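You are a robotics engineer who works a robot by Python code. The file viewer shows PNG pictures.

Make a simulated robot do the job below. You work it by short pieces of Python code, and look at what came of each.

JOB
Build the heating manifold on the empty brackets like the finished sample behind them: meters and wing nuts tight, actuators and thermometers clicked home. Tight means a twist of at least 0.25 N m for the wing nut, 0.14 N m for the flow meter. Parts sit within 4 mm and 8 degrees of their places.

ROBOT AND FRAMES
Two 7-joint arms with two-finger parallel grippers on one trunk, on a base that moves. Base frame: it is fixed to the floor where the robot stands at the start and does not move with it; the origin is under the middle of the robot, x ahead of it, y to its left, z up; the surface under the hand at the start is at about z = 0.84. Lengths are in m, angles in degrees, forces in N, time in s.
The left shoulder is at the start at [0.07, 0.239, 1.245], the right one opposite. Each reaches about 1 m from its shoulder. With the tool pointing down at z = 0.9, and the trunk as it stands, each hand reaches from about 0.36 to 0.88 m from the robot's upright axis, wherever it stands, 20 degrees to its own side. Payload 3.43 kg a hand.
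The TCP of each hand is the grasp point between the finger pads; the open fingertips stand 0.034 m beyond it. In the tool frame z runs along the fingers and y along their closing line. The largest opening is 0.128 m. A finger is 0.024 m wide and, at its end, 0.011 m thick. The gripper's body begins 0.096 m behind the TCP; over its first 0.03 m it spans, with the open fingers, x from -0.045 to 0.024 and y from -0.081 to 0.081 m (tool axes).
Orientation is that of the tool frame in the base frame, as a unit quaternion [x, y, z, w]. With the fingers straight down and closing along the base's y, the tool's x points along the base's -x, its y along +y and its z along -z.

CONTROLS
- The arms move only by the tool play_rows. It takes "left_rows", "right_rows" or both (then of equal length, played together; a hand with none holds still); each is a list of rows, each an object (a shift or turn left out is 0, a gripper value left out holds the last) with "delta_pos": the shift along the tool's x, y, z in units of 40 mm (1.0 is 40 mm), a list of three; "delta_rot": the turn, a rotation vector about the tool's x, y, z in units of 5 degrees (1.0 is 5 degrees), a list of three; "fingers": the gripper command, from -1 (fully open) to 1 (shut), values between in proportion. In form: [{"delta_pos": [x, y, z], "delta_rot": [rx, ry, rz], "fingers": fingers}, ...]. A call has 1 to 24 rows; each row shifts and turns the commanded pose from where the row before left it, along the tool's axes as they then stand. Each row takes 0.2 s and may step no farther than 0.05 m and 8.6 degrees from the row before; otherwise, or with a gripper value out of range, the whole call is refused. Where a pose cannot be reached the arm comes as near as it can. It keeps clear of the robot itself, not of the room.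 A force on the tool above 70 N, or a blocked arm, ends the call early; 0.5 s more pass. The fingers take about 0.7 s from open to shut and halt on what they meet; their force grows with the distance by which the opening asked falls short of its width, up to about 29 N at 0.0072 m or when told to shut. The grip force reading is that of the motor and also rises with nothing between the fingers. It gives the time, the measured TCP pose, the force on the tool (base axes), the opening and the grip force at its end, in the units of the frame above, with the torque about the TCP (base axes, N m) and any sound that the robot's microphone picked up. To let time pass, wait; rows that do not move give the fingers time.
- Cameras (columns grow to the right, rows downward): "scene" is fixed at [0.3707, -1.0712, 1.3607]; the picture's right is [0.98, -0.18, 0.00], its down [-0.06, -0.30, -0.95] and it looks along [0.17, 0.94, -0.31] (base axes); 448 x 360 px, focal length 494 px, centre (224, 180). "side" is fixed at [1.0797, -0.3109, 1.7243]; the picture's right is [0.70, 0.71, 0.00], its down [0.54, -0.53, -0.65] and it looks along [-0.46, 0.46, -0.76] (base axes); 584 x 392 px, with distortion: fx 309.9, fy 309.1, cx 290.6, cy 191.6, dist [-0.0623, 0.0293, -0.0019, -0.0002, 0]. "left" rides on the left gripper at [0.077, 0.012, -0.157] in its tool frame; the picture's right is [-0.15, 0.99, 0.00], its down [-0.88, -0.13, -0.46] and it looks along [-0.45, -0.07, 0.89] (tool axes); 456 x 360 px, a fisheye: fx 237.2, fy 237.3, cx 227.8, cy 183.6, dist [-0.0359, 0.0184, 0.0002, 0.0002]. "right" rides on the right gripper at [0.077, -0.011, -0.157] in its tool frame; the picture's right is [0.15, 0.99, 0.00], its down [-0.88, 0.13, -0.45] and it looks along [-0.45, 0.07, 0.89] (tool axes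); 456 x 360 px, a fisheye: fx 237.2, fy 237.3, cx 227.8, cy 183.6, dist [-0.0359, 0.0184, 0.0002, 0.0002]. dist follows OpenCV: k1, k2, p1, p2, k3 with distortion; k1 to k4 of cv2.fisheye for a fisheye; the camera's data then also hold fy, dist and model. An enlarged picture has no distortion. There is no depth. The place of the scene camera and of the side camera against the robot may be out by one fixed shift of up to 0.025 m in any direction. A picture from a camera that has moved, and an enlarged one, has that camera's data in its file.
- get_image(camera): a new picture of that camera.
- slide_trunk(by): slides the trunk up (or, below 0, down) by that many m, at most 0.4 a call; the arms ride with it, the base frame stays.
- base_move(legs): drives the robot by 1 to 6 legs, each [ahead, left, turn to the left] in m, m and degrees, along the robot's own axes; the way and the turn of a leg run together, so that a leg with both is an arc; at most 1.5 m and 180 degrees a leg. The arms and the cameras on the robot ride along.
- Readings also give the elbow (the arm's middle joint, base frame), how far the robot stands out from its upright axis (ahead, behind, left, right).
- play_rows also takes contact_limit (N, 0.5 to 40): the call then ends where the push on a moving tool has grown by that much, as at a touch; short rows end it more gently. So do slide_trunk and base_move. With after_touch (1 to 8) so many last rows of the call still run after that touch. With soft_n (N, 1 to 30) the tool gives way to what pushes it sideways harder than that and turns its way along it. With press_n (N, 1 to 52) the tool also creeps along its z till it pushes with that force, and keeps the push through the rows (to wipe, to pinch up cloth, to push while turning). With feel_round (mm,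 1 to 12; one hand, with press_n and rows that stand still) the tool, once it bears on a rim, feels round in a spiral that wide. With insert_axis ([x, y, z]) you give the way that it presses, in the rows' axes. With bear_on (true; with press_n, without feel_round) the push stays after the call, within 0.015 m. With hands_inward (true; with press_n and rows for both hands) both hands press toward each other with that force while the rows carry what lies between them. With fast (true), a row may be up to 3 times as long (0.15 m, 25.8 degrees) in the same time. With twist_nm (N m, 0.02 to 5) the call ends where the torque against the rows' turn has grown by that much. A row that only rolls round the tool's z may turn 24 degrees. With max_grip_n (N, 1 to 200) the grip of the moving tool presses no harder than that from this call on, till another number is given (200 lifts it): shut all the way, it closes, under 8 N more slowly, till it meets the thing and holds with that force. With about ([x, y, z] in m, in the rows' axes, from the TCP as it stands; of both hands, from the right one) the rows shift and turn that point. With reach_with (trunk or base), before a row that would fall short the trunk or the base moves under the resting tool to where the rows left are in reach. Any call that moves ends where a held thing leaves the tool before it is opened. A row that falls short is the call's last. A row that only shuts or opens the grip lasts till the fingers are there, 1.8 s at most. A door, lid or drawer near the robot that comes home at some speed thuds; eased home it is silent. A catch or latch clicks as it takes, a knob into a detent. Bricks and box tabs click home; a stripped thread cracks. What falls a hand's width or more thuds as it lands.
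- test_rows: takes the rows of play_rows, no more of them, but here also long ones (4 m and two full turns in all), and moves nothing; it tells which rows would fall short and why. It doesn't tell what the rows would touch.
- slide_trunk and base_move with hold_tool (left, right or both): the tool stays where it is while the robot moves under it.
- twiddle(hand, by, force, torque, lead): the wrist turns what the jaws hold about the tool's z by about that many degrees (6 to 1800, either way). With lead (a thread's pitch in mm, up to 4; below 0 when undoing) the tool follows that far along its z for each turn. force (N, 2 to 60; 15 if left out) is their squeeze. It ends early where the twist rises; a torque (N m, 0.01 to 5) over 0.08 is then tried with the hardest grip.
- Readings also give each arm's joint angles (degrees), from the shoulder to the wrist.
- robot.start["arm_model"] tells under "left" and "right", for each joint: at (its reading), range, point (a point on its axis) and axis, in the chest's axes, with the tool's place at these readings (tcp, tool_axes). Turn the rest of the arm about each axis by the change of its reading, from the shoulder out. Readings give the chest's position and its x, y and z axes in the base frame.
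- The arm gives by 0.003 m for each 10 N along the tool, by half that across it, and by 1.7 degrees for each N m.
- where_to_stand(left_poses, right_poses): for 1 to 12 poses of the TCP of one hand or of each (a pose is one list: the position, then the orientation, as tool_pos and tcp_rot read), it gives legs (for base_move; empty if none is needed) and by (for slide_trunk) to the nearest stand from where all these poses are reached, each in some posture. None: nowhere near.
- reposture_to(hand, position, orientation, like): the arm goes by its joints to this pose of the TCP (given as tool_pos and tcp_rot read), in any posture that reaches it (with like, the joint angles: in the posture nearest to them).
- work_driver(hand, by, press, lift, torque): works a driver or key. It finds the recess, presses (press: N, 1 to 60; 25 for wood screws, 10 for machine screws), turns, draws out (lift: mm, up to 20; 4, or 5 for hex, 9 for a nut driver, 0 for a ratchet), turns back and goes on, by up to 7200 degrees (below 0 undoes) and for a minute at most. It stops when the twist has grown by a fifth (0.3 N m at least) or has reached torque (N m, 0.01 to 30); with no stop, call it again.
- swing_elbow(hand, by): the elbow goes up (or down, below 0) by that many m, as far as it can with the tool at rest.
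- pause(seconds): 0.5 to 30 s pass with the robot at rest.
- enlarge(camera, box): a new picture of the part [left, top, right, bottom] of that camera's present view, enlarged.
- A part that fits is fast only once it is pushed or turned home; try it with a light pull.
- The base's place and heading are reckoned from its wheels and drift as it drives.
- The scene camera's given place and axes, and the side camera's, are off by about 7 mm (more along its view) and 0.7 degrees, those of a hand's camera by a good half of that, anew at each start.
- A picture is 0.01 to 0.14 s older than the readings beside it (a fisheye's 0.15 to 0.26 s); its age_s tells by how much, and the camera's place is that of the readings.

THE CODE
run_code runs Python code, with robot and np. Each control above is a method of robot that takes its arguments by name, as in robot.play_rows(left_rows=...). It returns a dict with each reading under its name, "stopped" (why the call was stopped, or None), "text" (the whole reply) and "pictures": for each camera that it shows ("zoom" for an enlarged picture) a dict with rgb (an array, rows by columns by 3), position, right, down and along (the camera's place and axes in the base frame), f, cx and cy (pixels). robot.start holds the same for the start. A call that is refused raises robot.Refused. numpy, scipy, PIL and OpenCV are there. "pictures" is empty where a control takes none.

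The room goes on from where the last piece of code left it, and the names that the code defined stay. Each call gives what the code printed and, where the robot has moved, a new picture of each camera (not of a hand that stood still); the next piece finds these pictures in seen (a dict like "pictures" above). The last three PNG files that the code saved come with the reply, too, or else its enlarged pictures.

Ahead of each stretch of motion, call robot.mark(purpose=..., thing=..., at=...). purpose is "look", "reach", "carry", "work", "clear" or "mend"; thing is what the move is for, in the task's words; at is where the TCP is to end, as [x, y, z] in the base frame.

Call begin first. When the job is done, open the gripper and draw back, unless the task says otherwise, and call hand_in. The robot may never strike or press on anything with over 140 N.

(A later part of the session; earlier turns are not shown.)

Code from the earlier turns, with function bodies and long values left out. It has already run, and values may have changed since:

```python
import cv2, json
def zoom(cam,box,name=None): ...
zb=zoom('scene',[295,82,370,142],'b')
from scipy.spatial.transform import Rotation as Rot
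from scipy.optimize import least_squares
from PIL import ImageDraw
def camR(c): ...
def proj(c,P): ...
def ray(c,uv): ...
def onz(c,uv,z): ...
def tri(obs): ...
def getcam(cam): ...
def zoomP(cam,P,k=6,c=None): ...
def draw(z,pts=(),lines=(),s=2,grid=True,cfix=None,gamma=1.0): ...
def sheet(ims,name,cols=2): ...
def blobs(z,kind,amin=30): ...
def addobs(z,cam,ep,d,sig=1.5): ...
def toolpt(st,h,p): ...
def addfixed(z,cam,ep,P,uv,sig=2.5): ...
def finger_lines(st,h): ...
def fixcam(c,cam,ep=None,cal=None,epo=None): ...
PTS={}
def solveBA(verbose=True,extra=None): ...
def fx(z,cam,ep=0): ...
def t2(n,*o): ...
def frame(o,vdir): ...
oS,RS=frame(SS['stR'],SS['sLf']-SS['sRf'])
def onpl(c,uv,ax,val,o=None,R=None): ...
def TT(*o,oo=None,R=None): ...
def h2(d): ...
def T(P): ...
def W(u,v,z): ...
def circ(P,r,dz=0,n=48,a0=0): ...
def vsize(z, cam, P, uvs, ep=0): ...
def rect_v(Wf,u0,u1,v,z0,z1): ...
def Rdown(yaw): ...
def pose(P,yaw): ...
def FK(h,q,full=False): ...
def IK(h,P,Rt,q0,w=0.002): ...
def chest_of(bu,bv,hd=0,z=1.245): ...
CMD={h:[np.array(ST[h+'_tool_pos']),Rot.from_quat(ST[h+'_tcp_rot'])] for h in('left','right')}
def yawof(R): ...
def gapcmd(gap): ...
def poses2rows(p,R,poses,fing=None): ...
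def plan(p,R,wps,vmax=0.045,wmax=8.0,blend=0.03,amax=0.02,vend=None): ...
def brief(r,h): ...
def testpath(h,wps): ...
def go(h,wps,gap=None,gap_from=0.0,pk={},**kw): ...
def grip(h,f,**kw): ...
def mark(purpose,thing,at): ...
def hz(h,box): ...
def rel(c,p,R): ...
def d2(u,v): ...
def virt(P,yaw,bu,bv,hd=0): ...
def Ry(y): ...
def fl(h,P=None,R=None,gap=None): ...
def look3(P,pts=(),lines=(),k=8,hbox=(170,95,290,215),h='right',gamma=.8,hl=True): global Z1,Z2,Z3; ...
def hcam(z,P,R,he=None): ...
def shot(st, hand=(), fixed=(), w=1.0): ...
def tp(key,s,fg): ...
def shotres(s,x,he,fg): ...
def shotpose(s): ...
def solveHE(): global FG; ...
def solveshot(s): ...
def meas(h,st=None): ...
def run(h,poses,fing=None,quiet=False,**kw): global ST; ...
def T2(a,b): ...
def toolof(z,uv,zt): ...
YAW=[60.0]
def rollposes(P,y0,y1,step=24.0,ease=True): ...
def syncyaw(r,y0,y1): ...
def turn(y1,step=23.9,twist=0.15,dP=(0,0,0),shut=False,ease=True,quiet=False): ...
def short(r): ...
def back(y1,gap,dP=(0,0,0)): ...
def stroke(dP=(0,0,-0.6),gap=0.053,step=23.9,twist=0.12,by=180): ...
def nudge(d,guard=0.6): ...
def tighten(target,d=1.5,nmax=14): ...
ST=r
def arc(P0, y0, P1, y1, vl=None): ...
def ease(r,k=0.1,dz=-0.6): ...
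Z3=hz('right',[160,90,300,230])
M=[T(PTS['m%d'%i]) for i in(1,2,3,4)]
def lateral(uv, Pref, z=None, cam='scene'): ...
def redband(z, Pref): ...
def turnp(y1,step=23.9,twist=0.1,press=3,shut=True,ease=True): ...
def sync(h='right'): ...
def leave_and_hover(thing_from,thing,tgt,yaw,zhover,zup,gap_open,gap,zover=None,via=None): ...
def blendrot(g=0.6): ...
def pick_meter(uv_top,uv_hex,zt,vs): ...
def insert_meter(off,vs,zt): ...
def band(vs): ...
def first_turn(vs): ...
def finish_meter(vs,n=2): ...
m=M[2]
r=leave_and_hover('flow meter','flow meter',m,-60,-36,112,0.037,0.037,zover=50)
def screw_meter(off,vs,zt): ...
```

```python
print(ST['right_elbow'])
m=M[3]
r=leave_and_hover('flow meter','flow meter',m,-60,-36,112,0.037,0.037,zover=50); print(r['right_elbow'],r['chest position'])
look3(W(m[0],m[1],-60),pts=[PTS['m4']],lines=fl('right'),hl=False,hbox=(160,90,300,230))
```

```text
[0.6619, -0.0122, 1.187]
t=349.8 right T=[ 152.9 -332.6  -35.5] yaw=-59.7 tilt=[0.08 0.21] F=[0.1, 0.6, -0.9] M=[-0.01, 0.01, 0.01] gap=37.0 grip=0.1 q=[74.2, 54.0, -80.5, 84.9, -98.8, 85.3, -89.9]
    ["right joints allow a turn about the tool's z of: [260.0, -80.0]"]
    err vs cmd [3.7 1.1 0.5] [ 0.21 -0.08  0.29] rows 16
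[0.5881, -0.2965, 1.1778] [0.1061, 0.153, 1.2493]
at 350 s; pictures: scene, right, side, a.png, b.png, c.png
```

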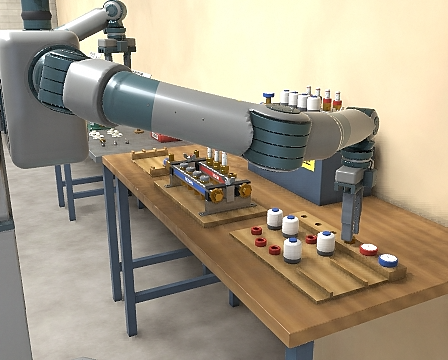

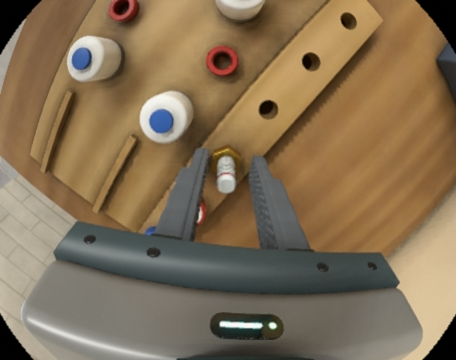

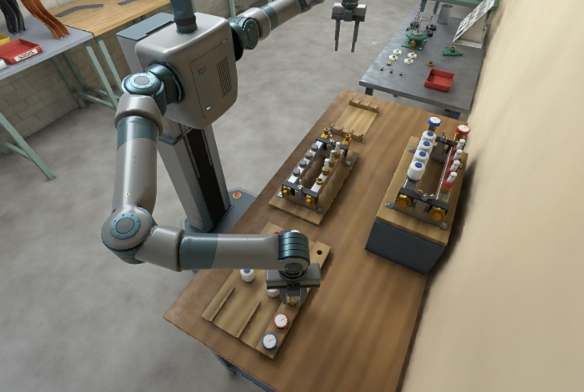

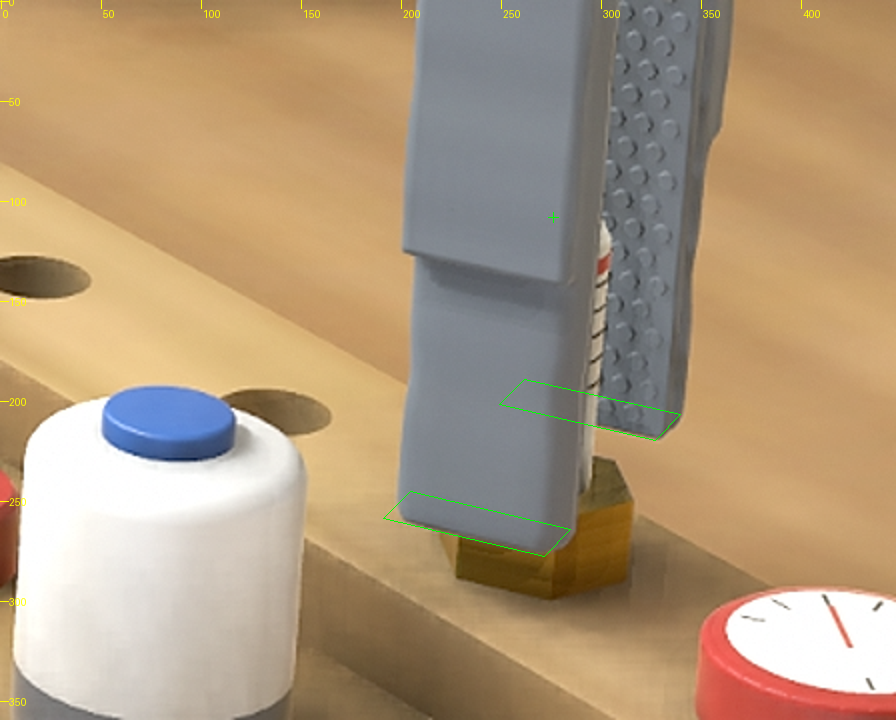

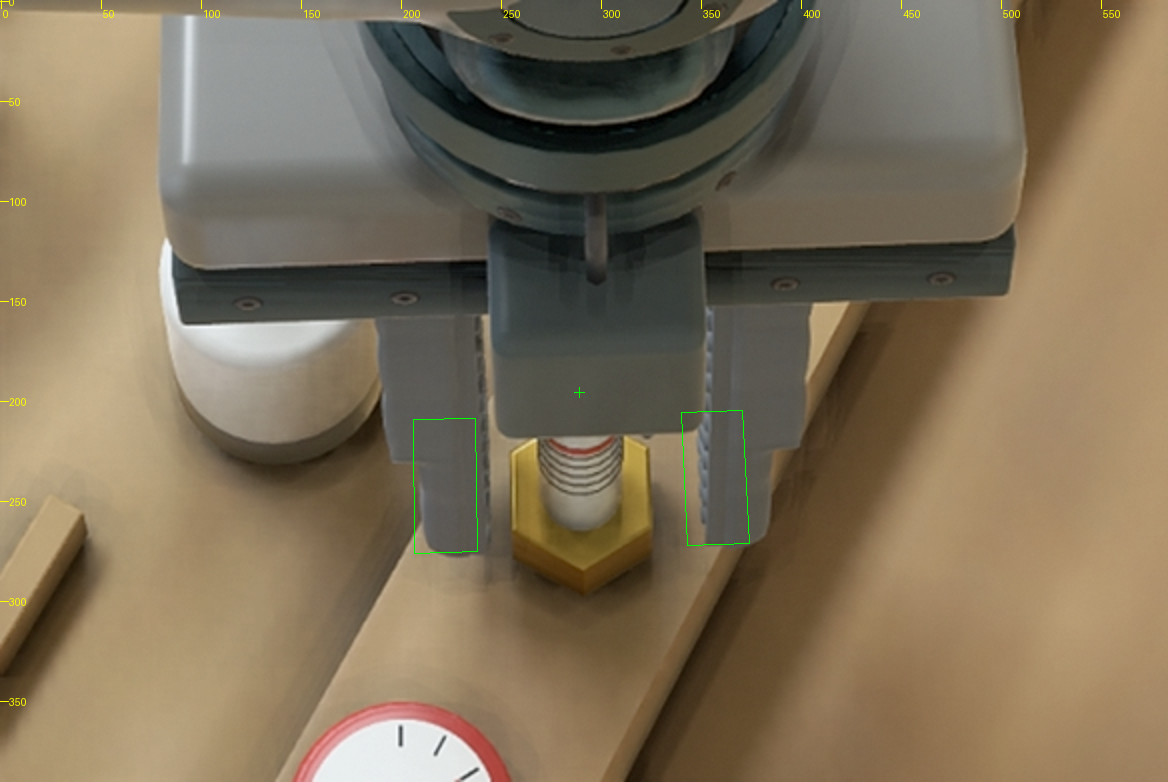

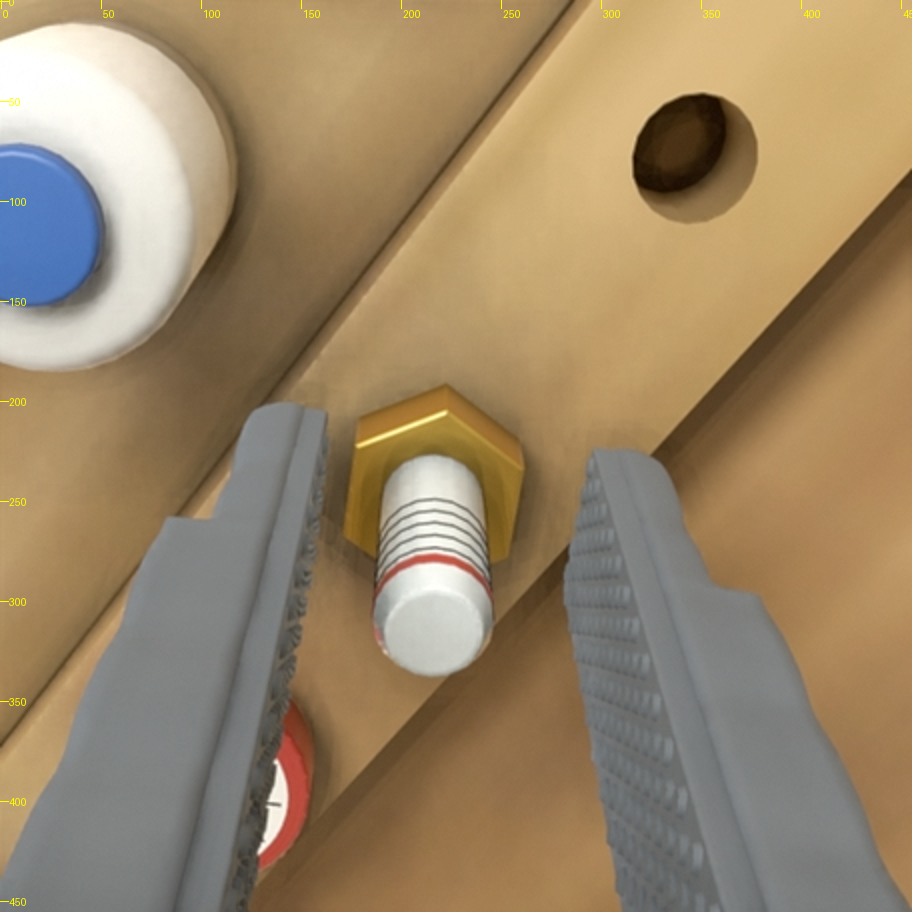

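```python
name='m4'; pick_meter((433,631),(448,411),-36.2,59.8)
```

```text
top [-0.2539 -2.0993 -6.2   ] hex [-0.3959 -2.0757 35.8   ]
t=351.1 right T=[ 150.2 -334.3  -47.2] yaw=-59.1 tilt=[0.12 0.32] F=[-0.2, -0.3, 0.6] M=[0.02, 0.04, 0.0] gap=24.1 grip=28.9 q=[73.3, 53.9, -80.8, 84.6, -99.2, 84.4, -90.6]
    ["right joints allow a turn about the tool's z of: [260.0, -80.0]"]
    err vs cmd [ 1.1 -0.7 -0.7] [ 0.32 -0.13  0.41] rows 4
t=355.5 right T=[45.5 59.1 47.3] yaw=60.1 tilt=[ 0.23 -0.11] F=[0.4, -0.3, -0.8] M=[0.01, -0.01, -0.01] gap=24.1 grip=29.3 q=[84.8, 21.4, -84.5, 107.4, -93.8, 94.8, -154.5]
    ["right joints allow a turn about the tool's z of: [330.0, -10.0]"]
    err vs cmd [ 0.3 -0.7 -0.7] [-0.11 -0.23  0.12] rows 19
at 356 s; pictures: scene, right, side, a.png, b.png, c.png
```

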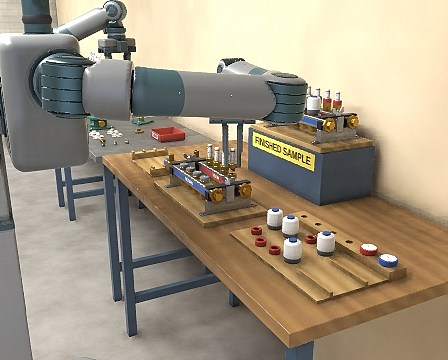

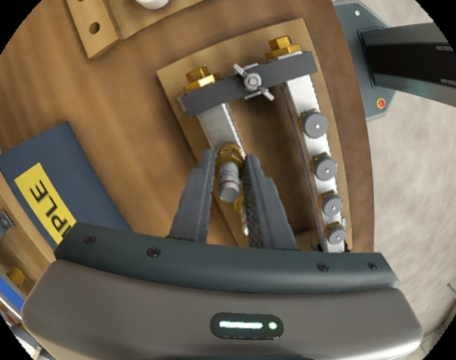

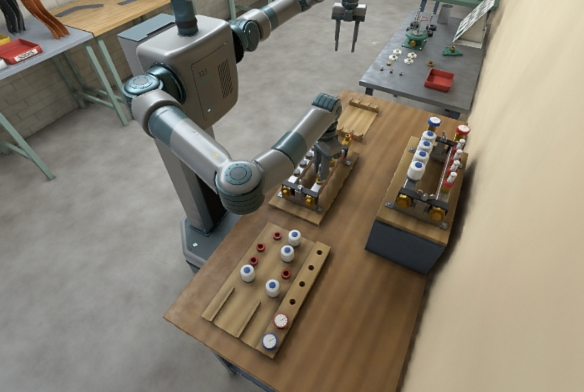

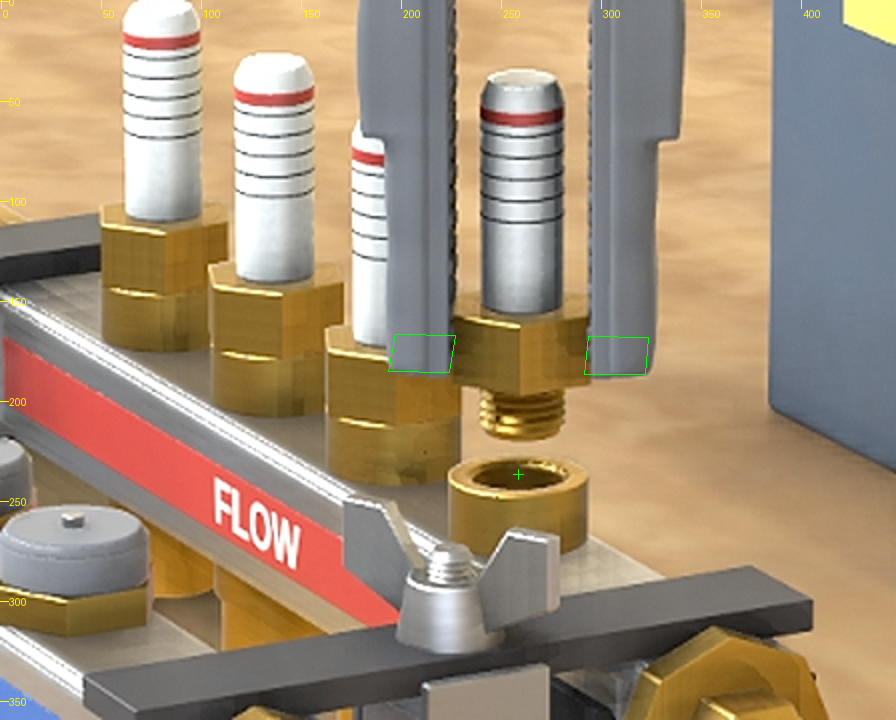

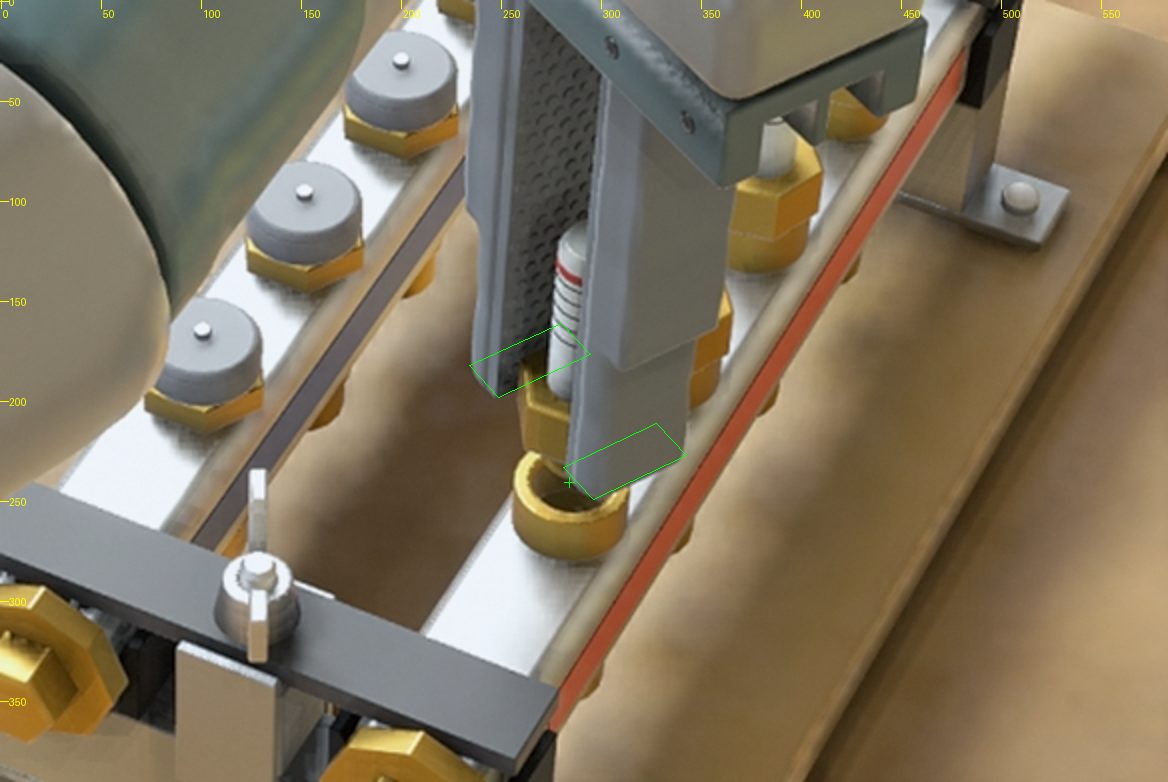

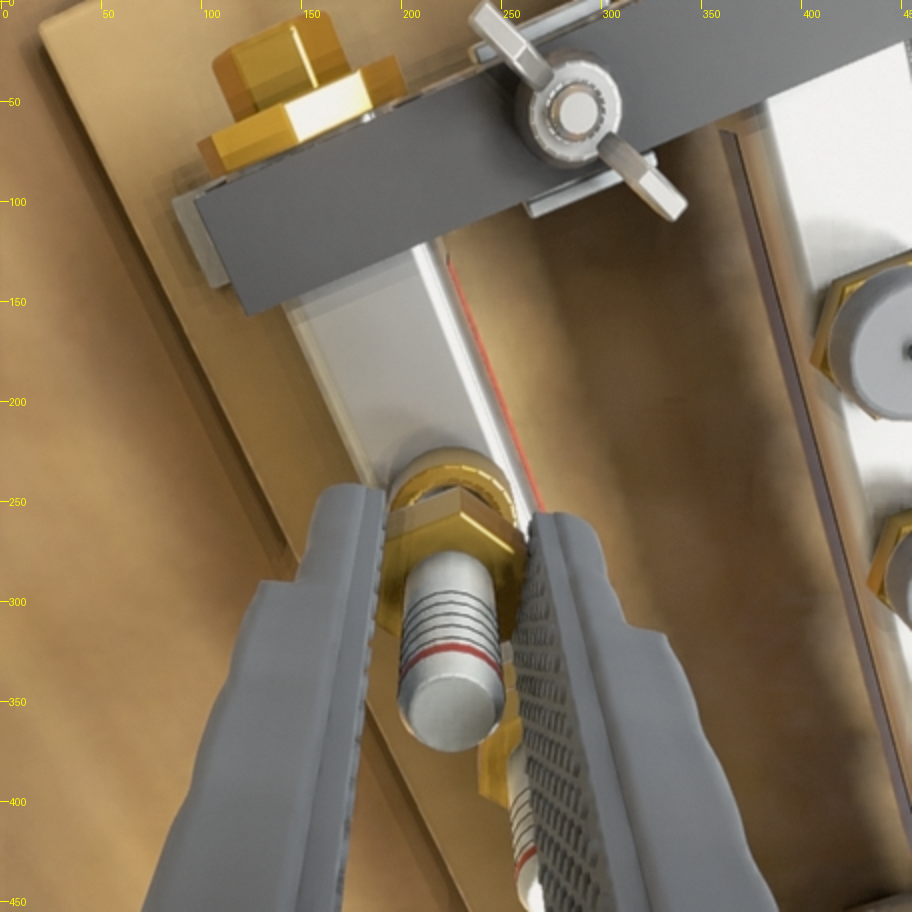

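```python
screw_meter((0.2,-1.0),59.8,47.8)
look3(W(45,60,5),pts=[PTS['F1']],hl=False,hbox=(150,70,310,230)); print(band(59.8),ST['right_elbow'])
```

```text
t=357.5 T=[45.6 61.2 33.9] cmd=[45.1 59.8 33.9] yaw=60.0 Fuvz=[-2.4 -0.4  0.6] M=[-0.04, 0.06, -0.02] gap=24.1 grip=28.7 j7=-154.7 ["stopped in row 7 (right hand): the force on the tool changed by as much as was asked; the commanded pose now lies on the row's line, as far along as the tool got"]
[([-0.1, 0.1, 52.8], [239, 91, 41, 10])]
t=362.5 T=[45.2 60.9 33.1] cmd=[45.1 59.8 33.1] yaw=-240.0 Fuvz=[ 0.5 -0.9  2.9] M=[0.0, 0.02, 0.04] gap=24.1 grip=29.2 j7=142.7 
band 51.3
t=371.9 T=[46.6 61.4 30.3] cmd=[45.1 59.7 30.3] yaw=-240.0 Fuvz=[1.1 2.8 1.8] M=[0.02, 0.02, 0.01] gap=24.2 grip=28.7 j7=144.4 
band 49.9
t=380.9 T=[47.2 60.6 28.2] cmd=[45.2 60.  28.2] yaw=-240.0 Fuvz=[-1.1  1.7  2.8] M=[0.02, -0.01, 0.04] gap=24.1 grip=29.1 j7=143.4 
band 48.3
t=389.5 T=[46.4 62.8 27.4] cmd=[45.1 60.1 27.4] yaw=-103.5 Fuvz=[-1.2  3.2 -0.3] M=[0.05, 0.04, -0.15] gap=24.1 grip=28.6 j7=8.6 ['stopped in row 18 (right hand): the torque grew by the amount asked; the commanded pose is now the measured one']
t=390.8 T=[46.5 62.7 27.4] cmd=[45.1 60.1 27.4] yaw=-113.5 Fuvz=[-0.7  0.5  0.4] M=[-0.01, -0.02, 0.22] gap=24.0 grip=28.8 j7=17.0 
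47.6 [0.6645, -0.0602, 1.1824]
at 391 s; pictures: scene, right, side, a.png, b.png, c.png
```

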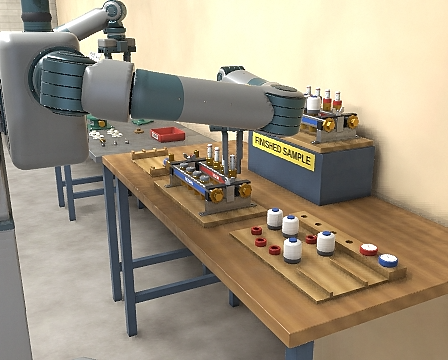

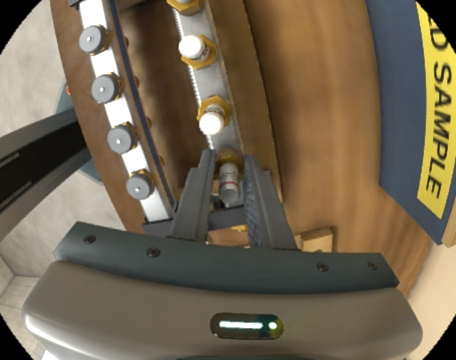

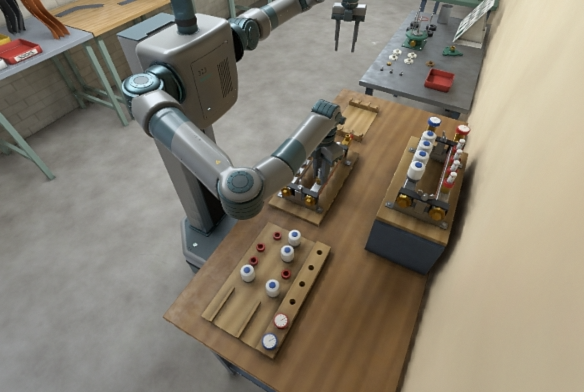

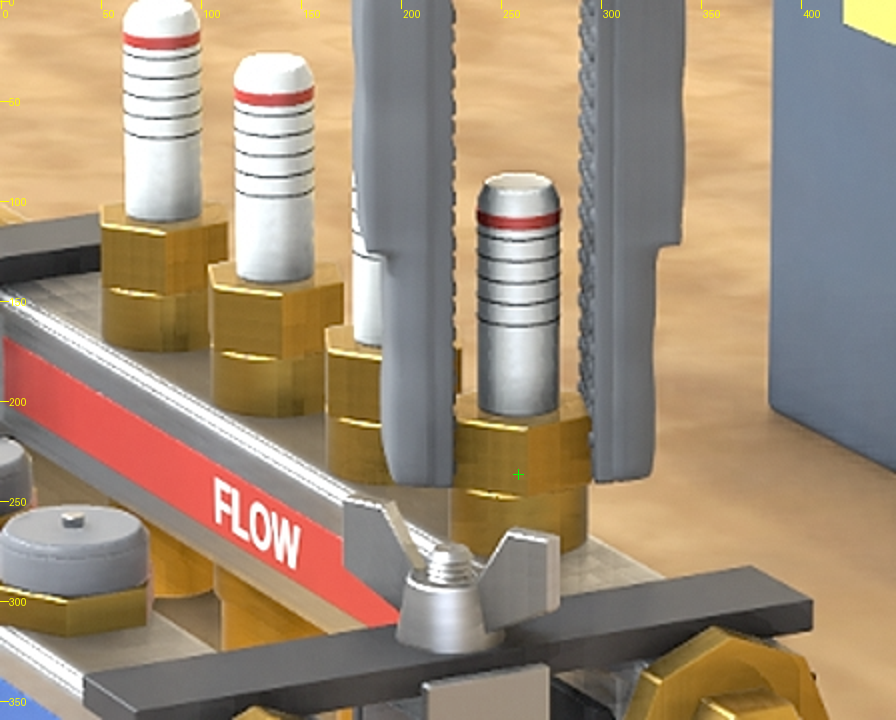

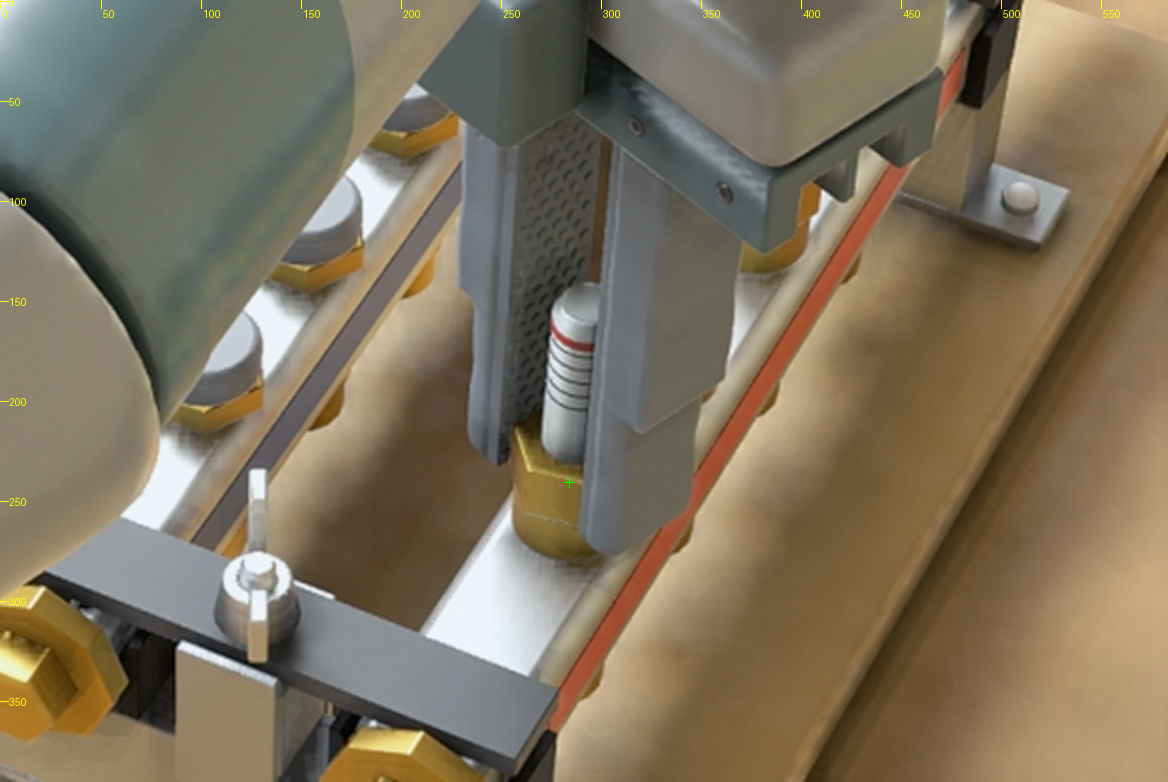

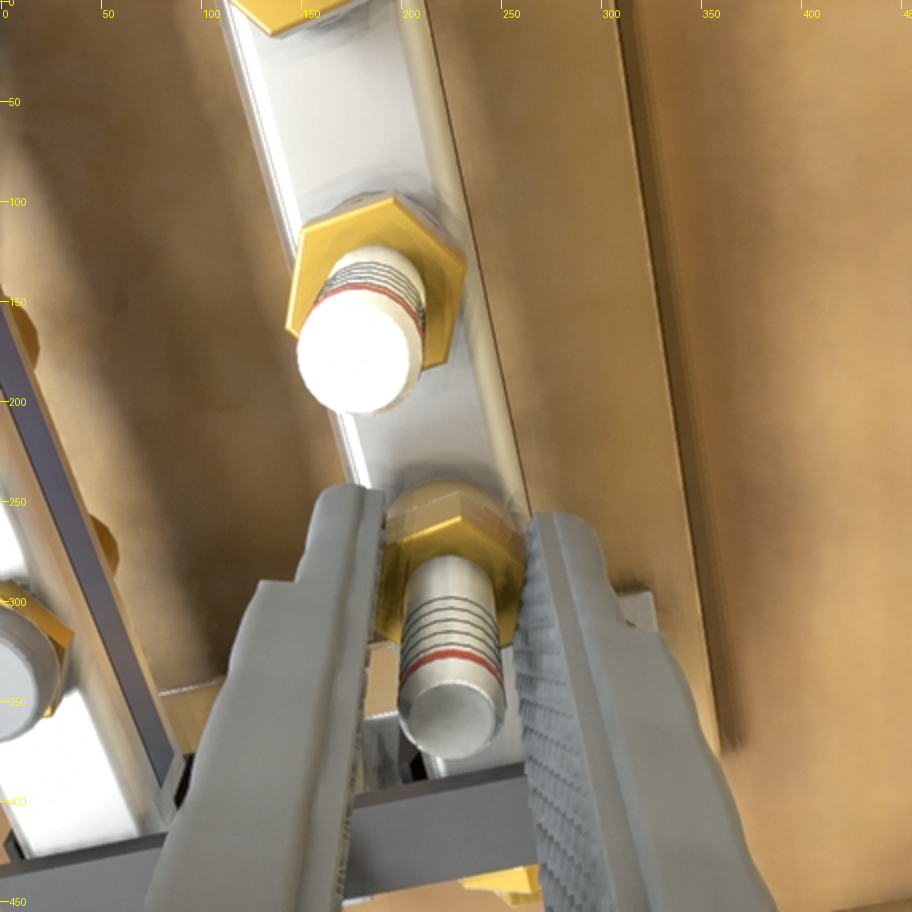

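```python
def look(P,pts=(),lines=(),k=8,hbox=(160,90,300,230),gamma=.8,hlines=(),name='v'):
    global Z1,Z2,Z3
    Z1=zoomP('scene',P,k=k); Z2=zoomP('side',P,k=k); Z3=hz('right',list(hbox)); ims=[]
    for z,cam,box in((Z1,'scene',(300,80,760,660)),(Z2,'side',(350,110,810,690)),(Z3,'right',(220,170,680,750))):
        if cam=='right': im=draw(z,(),hlines,grid=False,cfix=lambda q:hcam(q,np.zeros(3),Rot.identity()),gamma=gamma)
        else: im=draw(z,pts,lines,grid=False,cfix=lambda q:fx(q,cam),gamma=gamma)
        d=ImageDraw.Draw(im)
        for x in range(0,1200,100): d.line([(x,box[1]),(x,box[1]+8)],fill=(255,255,0)); d.text((x+2,box[1]+8),str(x),fill=(255,255,0))
        for y in range(0,1000,100): d.line([(box[0],y),(box[0]+8,y)],fill=(255,255,0)); d.text((box[0]+9,y-4),str(y),fill=(255,255,0))
        ims.append(im.crop(box))
    sheet(ims,name,cols=3)
def cmask(z,kind):
    rgb=z['rgb'].astype(float); R,G,B=rgb[...,0],rgb[...,1],rgb[...,2]
    if kind=='red': return (R>G*1.7+5)&(R>B*1.7+5)&(G<B*1.45+10)
    if kind=='blue': return (B>R*1.35+8)&(B>G*1.15)
def hullc(pts):
    h=cv2.convexHull(np.asarray(pts,np.float32)); m=cv2.moments(h); return np.array([m['m10'],m['m01']])/m['m00'],m['m00']
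def cyl_tool(x,y,r,z0,z1): return np.concatenate([circ([x/1000,y/1000,0],r,z0),circ([x/1000,y/1000,0],r,z1)])
def fit_tool(z,kind,r,z0,z1):
    # x,y (mm, tool axes) of an upright coloured cylinder from its outline in the hand picture
    c=hcam(z,np.zeros(3),Rot.identity()); n,lab,st,ce=cv2.connectedComponentsWithStats(cmask(z,kind).astype(np.uint8))
    c0,a0=hullc(proj(c,cyl_tool(0,0,r,z0,z1)))
    i=min([i for i in range(1,n) if st[i,4]>0.2*a0],key=lambda i:np.linalg.norm(ce[i]-c0)); yy,xx=np.nonzero(lab==i); cm,am_=hullc(np.stack([xx,yy],1))
    s=least_squares(lambda p:hullc(proj(c,cyl_tool(p[0],p[1],r,z0,z1)))[0]-cm,[0.,0.],diff_step=None,x_scale=1,jac=lambda p:np.stack([(hullc(proj(c,cyl_tool(p[0]+d[0],p[1]+d[1],r,z0,z1)))[0]-hullc(proj(c,cyl_tool(p[0],p[1],r,z0,z1)))[0]) for d in((1,0),(0,1))],1))
    return s.x,am_/hullc(proj(c,cyl_tool(*s.x,r,z0,z1)))[1]
def WS(u,v,z): return oS+RS.T@np.array([u,v,z])/1000
L=[circ(WS(44.6,60.5,0),13.8,dz) for dz in(3.3,16.3)]+[circ(WS(44.6,60.5,0),7,45),circ(WS(-44.5,60.7,0),20,-13.5),circ(WS(-44.5,60.7,0),20,30)]
draw(zb,lines=L,cfix=lambda z:fx(z,'scene')).crop((100,60,700,460)).save('s.png')
RG=[T(PTS['r%d'%i]) for i in(1,2,3,4)]
r=leave_and_hover('flow meter','red ring',RG[0],-112,-46,108,0.038,0.038,zover=45)
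look(W(*RG[0])+[0,0,.005],lines=fl('right'))
print(fit_tool(Z3,'red',13.8,-46+87.7,-46+100.7))
```

```text
t=394.3 right T=[  -2.1 -160.   -45.2] yaw=-112.2 tilt=[ 0.07 -0.25] F=[0.5, 0.0, -0.2] M=[0.0, -0.01, 0.0] gap=38.2 grip=0.0 q=[72.9, 51.8, -86.6, 122.1, -104.6, 87.0, 2.5]
    ["right joints allow a turn about the tool's z of: [170.0, -170.0]"]
    err vs cmd [-0.9 -0.5  0.8] [-0.25 -0.07 -0.16] rows 12
(array([1.8451, 0.652 ]), 0.9327425025888767)
at 394 s; pictures: scene, right, side, s.png, v.png
```

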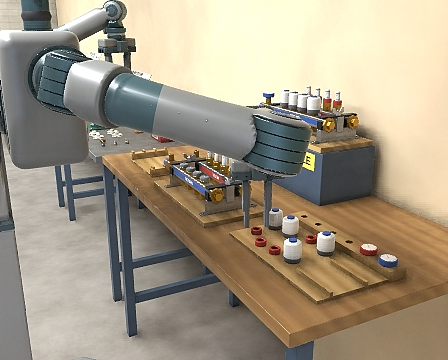

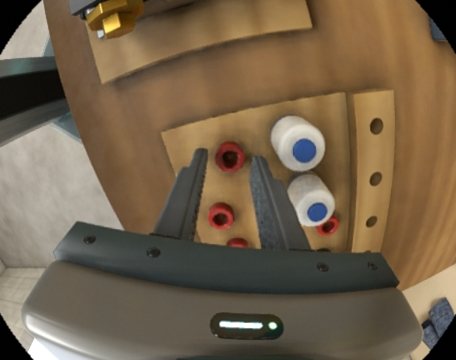

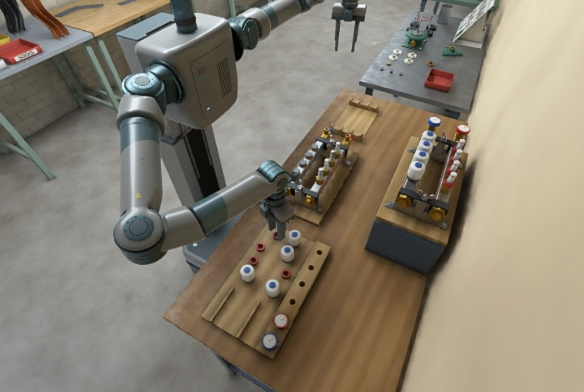

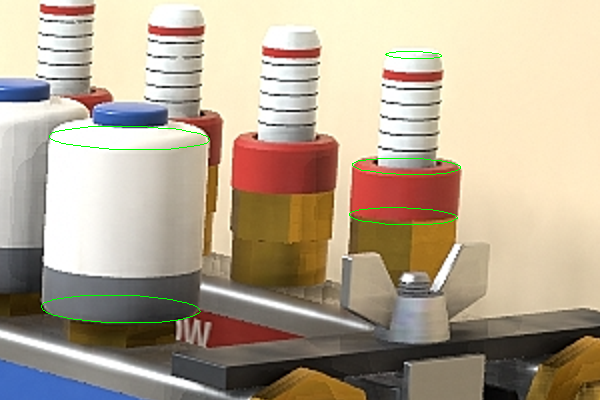

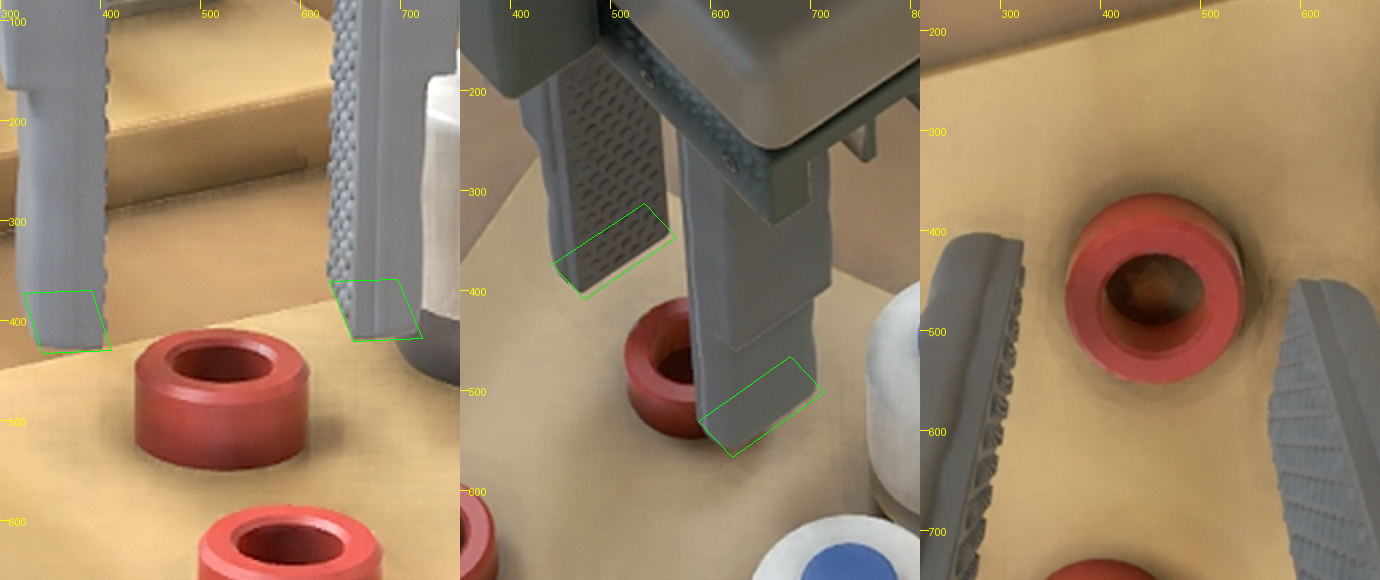

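```python
print(toolof(Z3,d2(455,469),-45.5+87.7))
def pick(o,tgt,zt,zg,yaw,**kw):
    blendrot(); R=CMD['right'][1]
    P=W(tgt[0],tgt[1],zt)-R.apply([o[0]/1000,o[1]/1000,0]); CMD['right'][0]=P
    poses=plan(P,R,[(W(tgt[0],tgt[1],zg),Ry(yaw))],amax=0.008)
    r=run('right',poses+[poses[-1],poses[-1]],[None]*(len(poses)+1)+[1.0],quiet=True,**kw); short(r); return r
def carry(thing,tgt,zlift,dst,zover,zhover,zend,yaw,via=None,yaw1=None):
    yaw1=yaw if yaw1 is None else yaw1
    mark('carry',thing,W(dst[0],dst[1],zend))
    wps=[(W(tgt[0],tgt[1],zlift),Ry(yaw),0.04)]+(via or [])+[(W(dst[0],dst[1],zover),Ry(yaw1)),(W(dst[0],dst[1],zhover),Ry(yaw1),0.02)]
    r=go('right',wps,pk=dict(blend=0.025,amax=0.02,wmax=8.4,vmax=0.048)); YAW[0]=yaw1; return r
def ring_carry(i,vs):
    r=carry('red ring',RG[i],30,(45.1,vs),108,89,41,-112,via=[(W((RG[i][0]+45)/2,-40,108),Ry(-112))])
    look(W(45,vs,45),pts=[W(45.1,vs,45.3)],lines=[circ(W(45.1,vs,89-37.5),13.8),circ(W(45.1,vs,89-24.5),13.8)])
pick((1.3,0.6),RG[0],-45.5,-63.2,-112)
ring_carry(0,209.7)
```

```text
[ 2.6093  0.6349 42.2   ]
t=395.8 T=[  -0.9 -158.1  -62.5] cmd=[  -1.2 -159.4  -63.2] yaw=-112.0 Fuvz=[-1.1 -0.9 -0.5] M=[0.01, 0.03, 0.02] gap=27.0 grip=29.6 j7=2.1 
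t=399.1 right T=[ 44.5 210.6  89. ] yaw=-112.2 tilt=[0. 0.] F=[0.1, 1.1, 0.3] M=[0.01, -0.01, 0.02] gap=27.0 grip=28.9 q=[87.7, 1.4, -82.8, 90.7, -92.5, 96.9, 21.1]
    ["right joints allow a turn about the tool's z of: [150.0, -190.0]"]
    err vs cmd [-0.6  0.9  0. ] [ 0.    0.   -0.23] rows 14
at 399 s; pictures: scene, right, side, v.png
```

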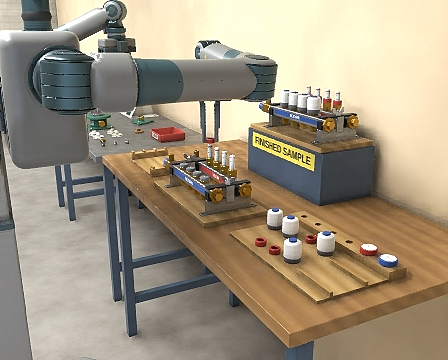

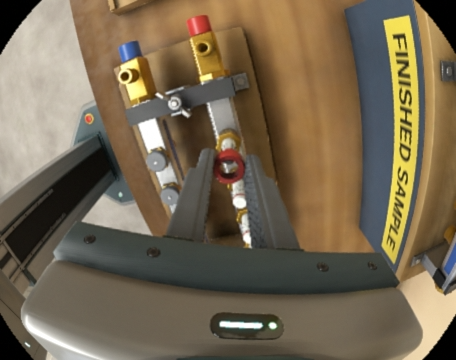

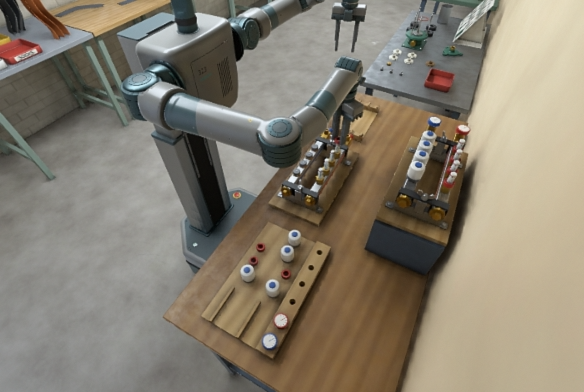

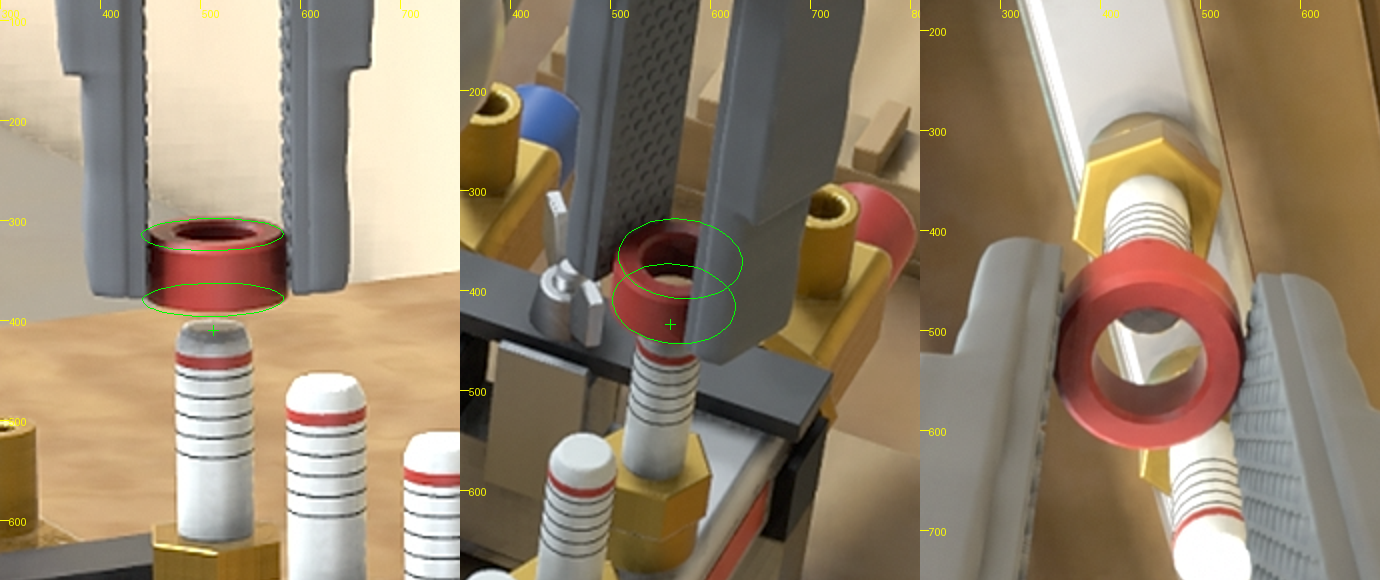

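```python
def ring_down(off,vs):
    CMD['right'][0]=W(45.1+off[0],vs+off[1],89)
    r=go('right',[(W(45.1,vs,86),Ry(-112)),(W(45.1,vs,45),Ry(-112)),(W(45.1,vs,36),Ry(-112),0.003)],pk=dict(vmax=0.005,blend=0.001,amax=0.01),contact_limit=7,quiet=True); short(r)
    look(W(45,vs,20),lines=[circ(W(45.1,vs,3.3),13.8),circ(W(45.1,vs,16.3),13.8)])
ring_down((0.3,-0.7),209.7)
```

```text
t=402.2 T=[ 45.3 212.7  41.1] cmd=[ 45.1 209.7  41.1] yaw=-112.0 Fuvz=[2.1 1.2 0.7] M=[0.1, -0.09, 0.03] gap=27.0 grip=29.2 j7=20.9 ["stopped in row 12 (right hand): the force on the tool changed by as much as was asked; the commanded pose now lies on the row's line, as far along as the tool got"]
at 402 s; pictures: scene, right, side, v.png
```

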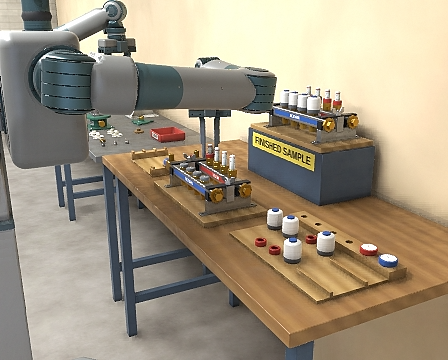

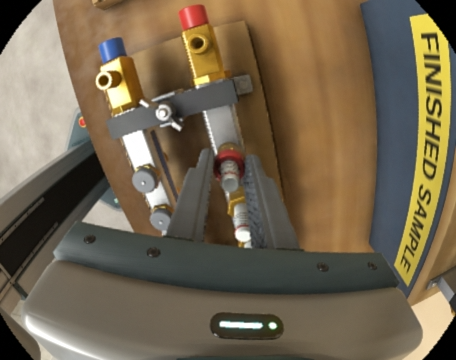

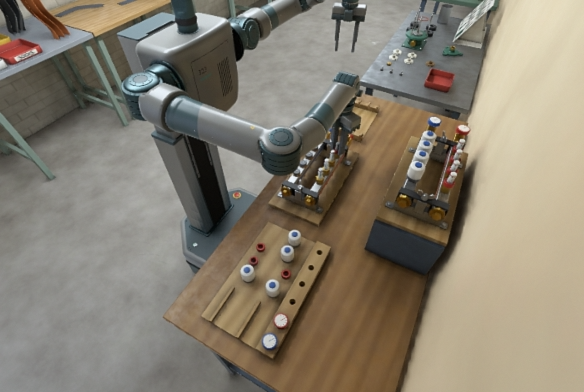

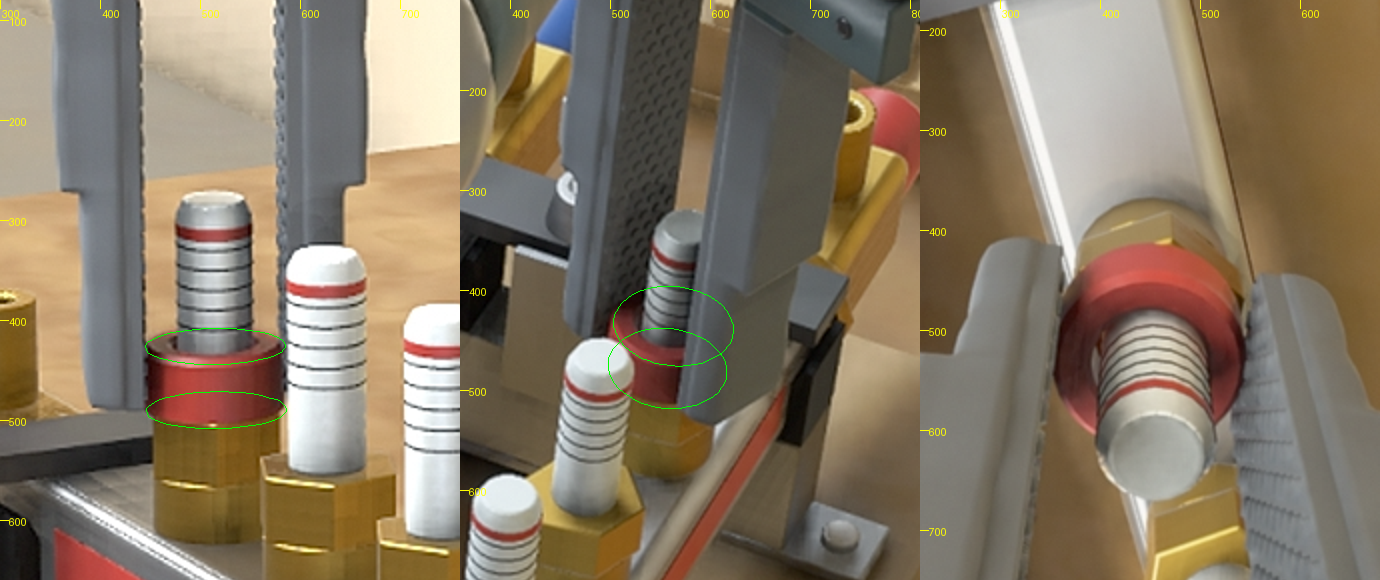

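```python
def ring_fetch(i,vs):
    r=leave_and_hover('red ring','red ring',RG[i],-112,-46,106,0.038,0.038,zover=45)
    zt=0.5*(T(meas('right')[0])[2]-46)
    Zh=hz('right',[160,90,300,230]); o,ar=fit_tool(Zh,'red',13.8,zt+87.7,zt+100.7); print('ring in hand axes',o,ar,zt)
    if np.abs(o).max()>5 or not 0.8<ar<1.15: look(W(*RG[i])); return False
    pick(o*0.85,RG[i],zt,-63.2,-112)
    if not 0.025<ST['right_finger_gap']<0.029: look(W(*RG[i])); return False
    ring_carry(i,vs); return True
ring_fetch(1,159.7)
```

```text
t=406.5 right T=[ -24.  -222.   -45.9] yaw=-111.7 tilt=[-0.4  0.1] F=[-0.2, 0.4, 0.0] M=[0.0, -0.05, 0.03] gap=37.8 grip=0.1 q=[70.4, 61.4, -84.3, 124.7, -104.1, 85.7, -5.0]
    ["right joints allow a turn about the tool's z of: [180.0, -170.0]"]
    err vs cmd [2.3 0.6 0.1] [0.1  0.4  0.25] rows 16
ring in hand axes [ 0.9229 -1.1693] 0.9402672157193226 -45.93947797379686
t=408.1 T=[ -24.4 -219.3  -62.1] cmd=[ -26.3 -222.6  -63.2] yaw=-112.0 Fuvz=[ 0.1  0.3 -0.1] M=[0.02, -0.01, 0.02] gap=25.0 grip=29.3 j7=-4.1
at 408 s; pictures: scene, right, side, v.png
```

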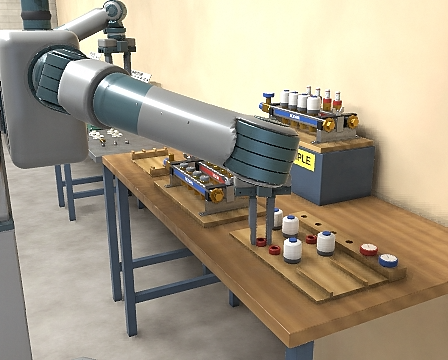

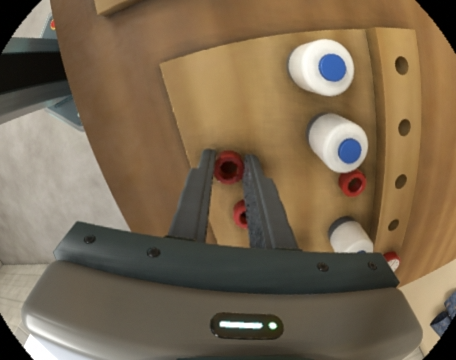

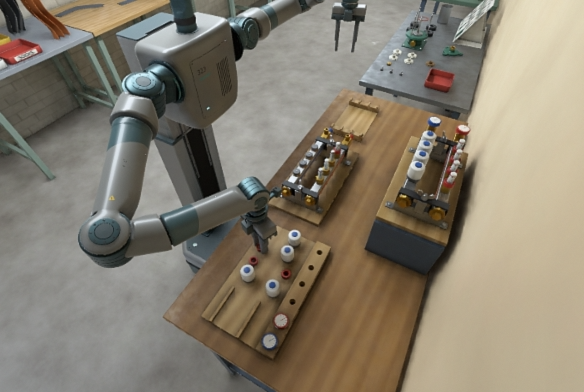

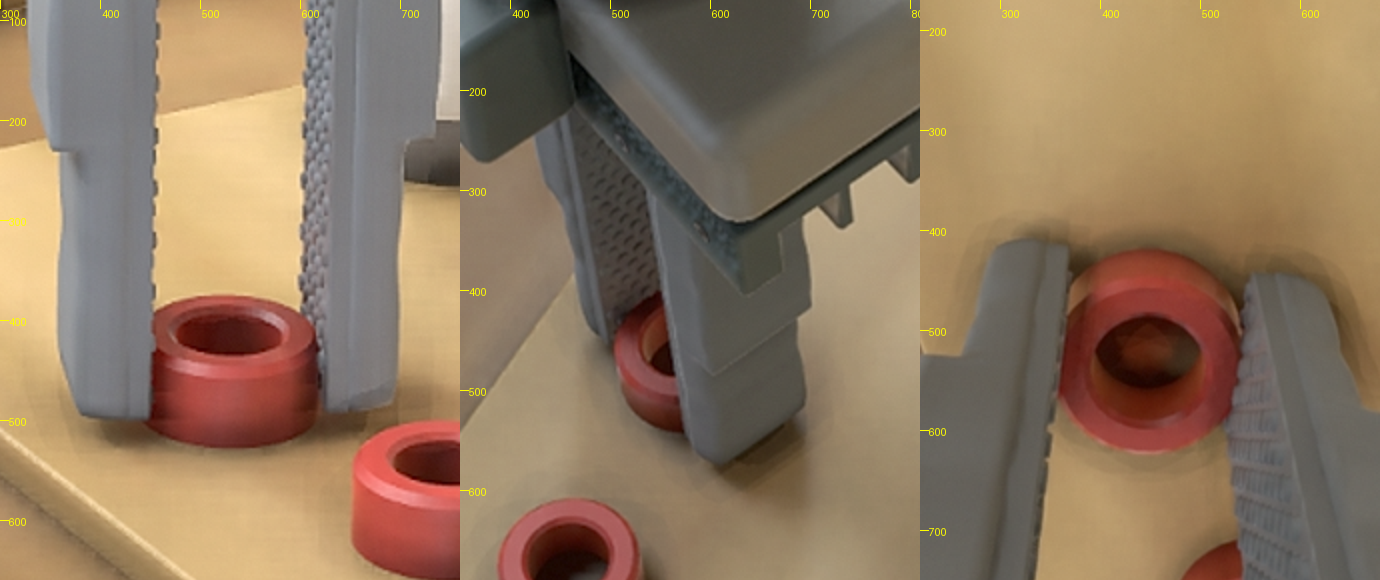

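```python
ring_carry(1,159.7)
```

```text
t=412.0 right T=[ 44.8 161.   89. ] yaw=-112.2 tilt=[ 0.08 -0.08] F=[-0.7, -0.3, -0.1] M=[0.01, 0.01, -0.01] gap=25.0 grip=29.2 q=[87.7, 7.8, -82.6, 97.1, -91.6, 97.3, 21.2]
    ["right joints allow a turn about the tool's z of: [150.0, -190.0]"]
    err vs cmd [-0.3  1.3  0. ] [-0.08 -0.08 -0.16] rows 14
at 412 s; pictures: scene, right, side, v.png
```

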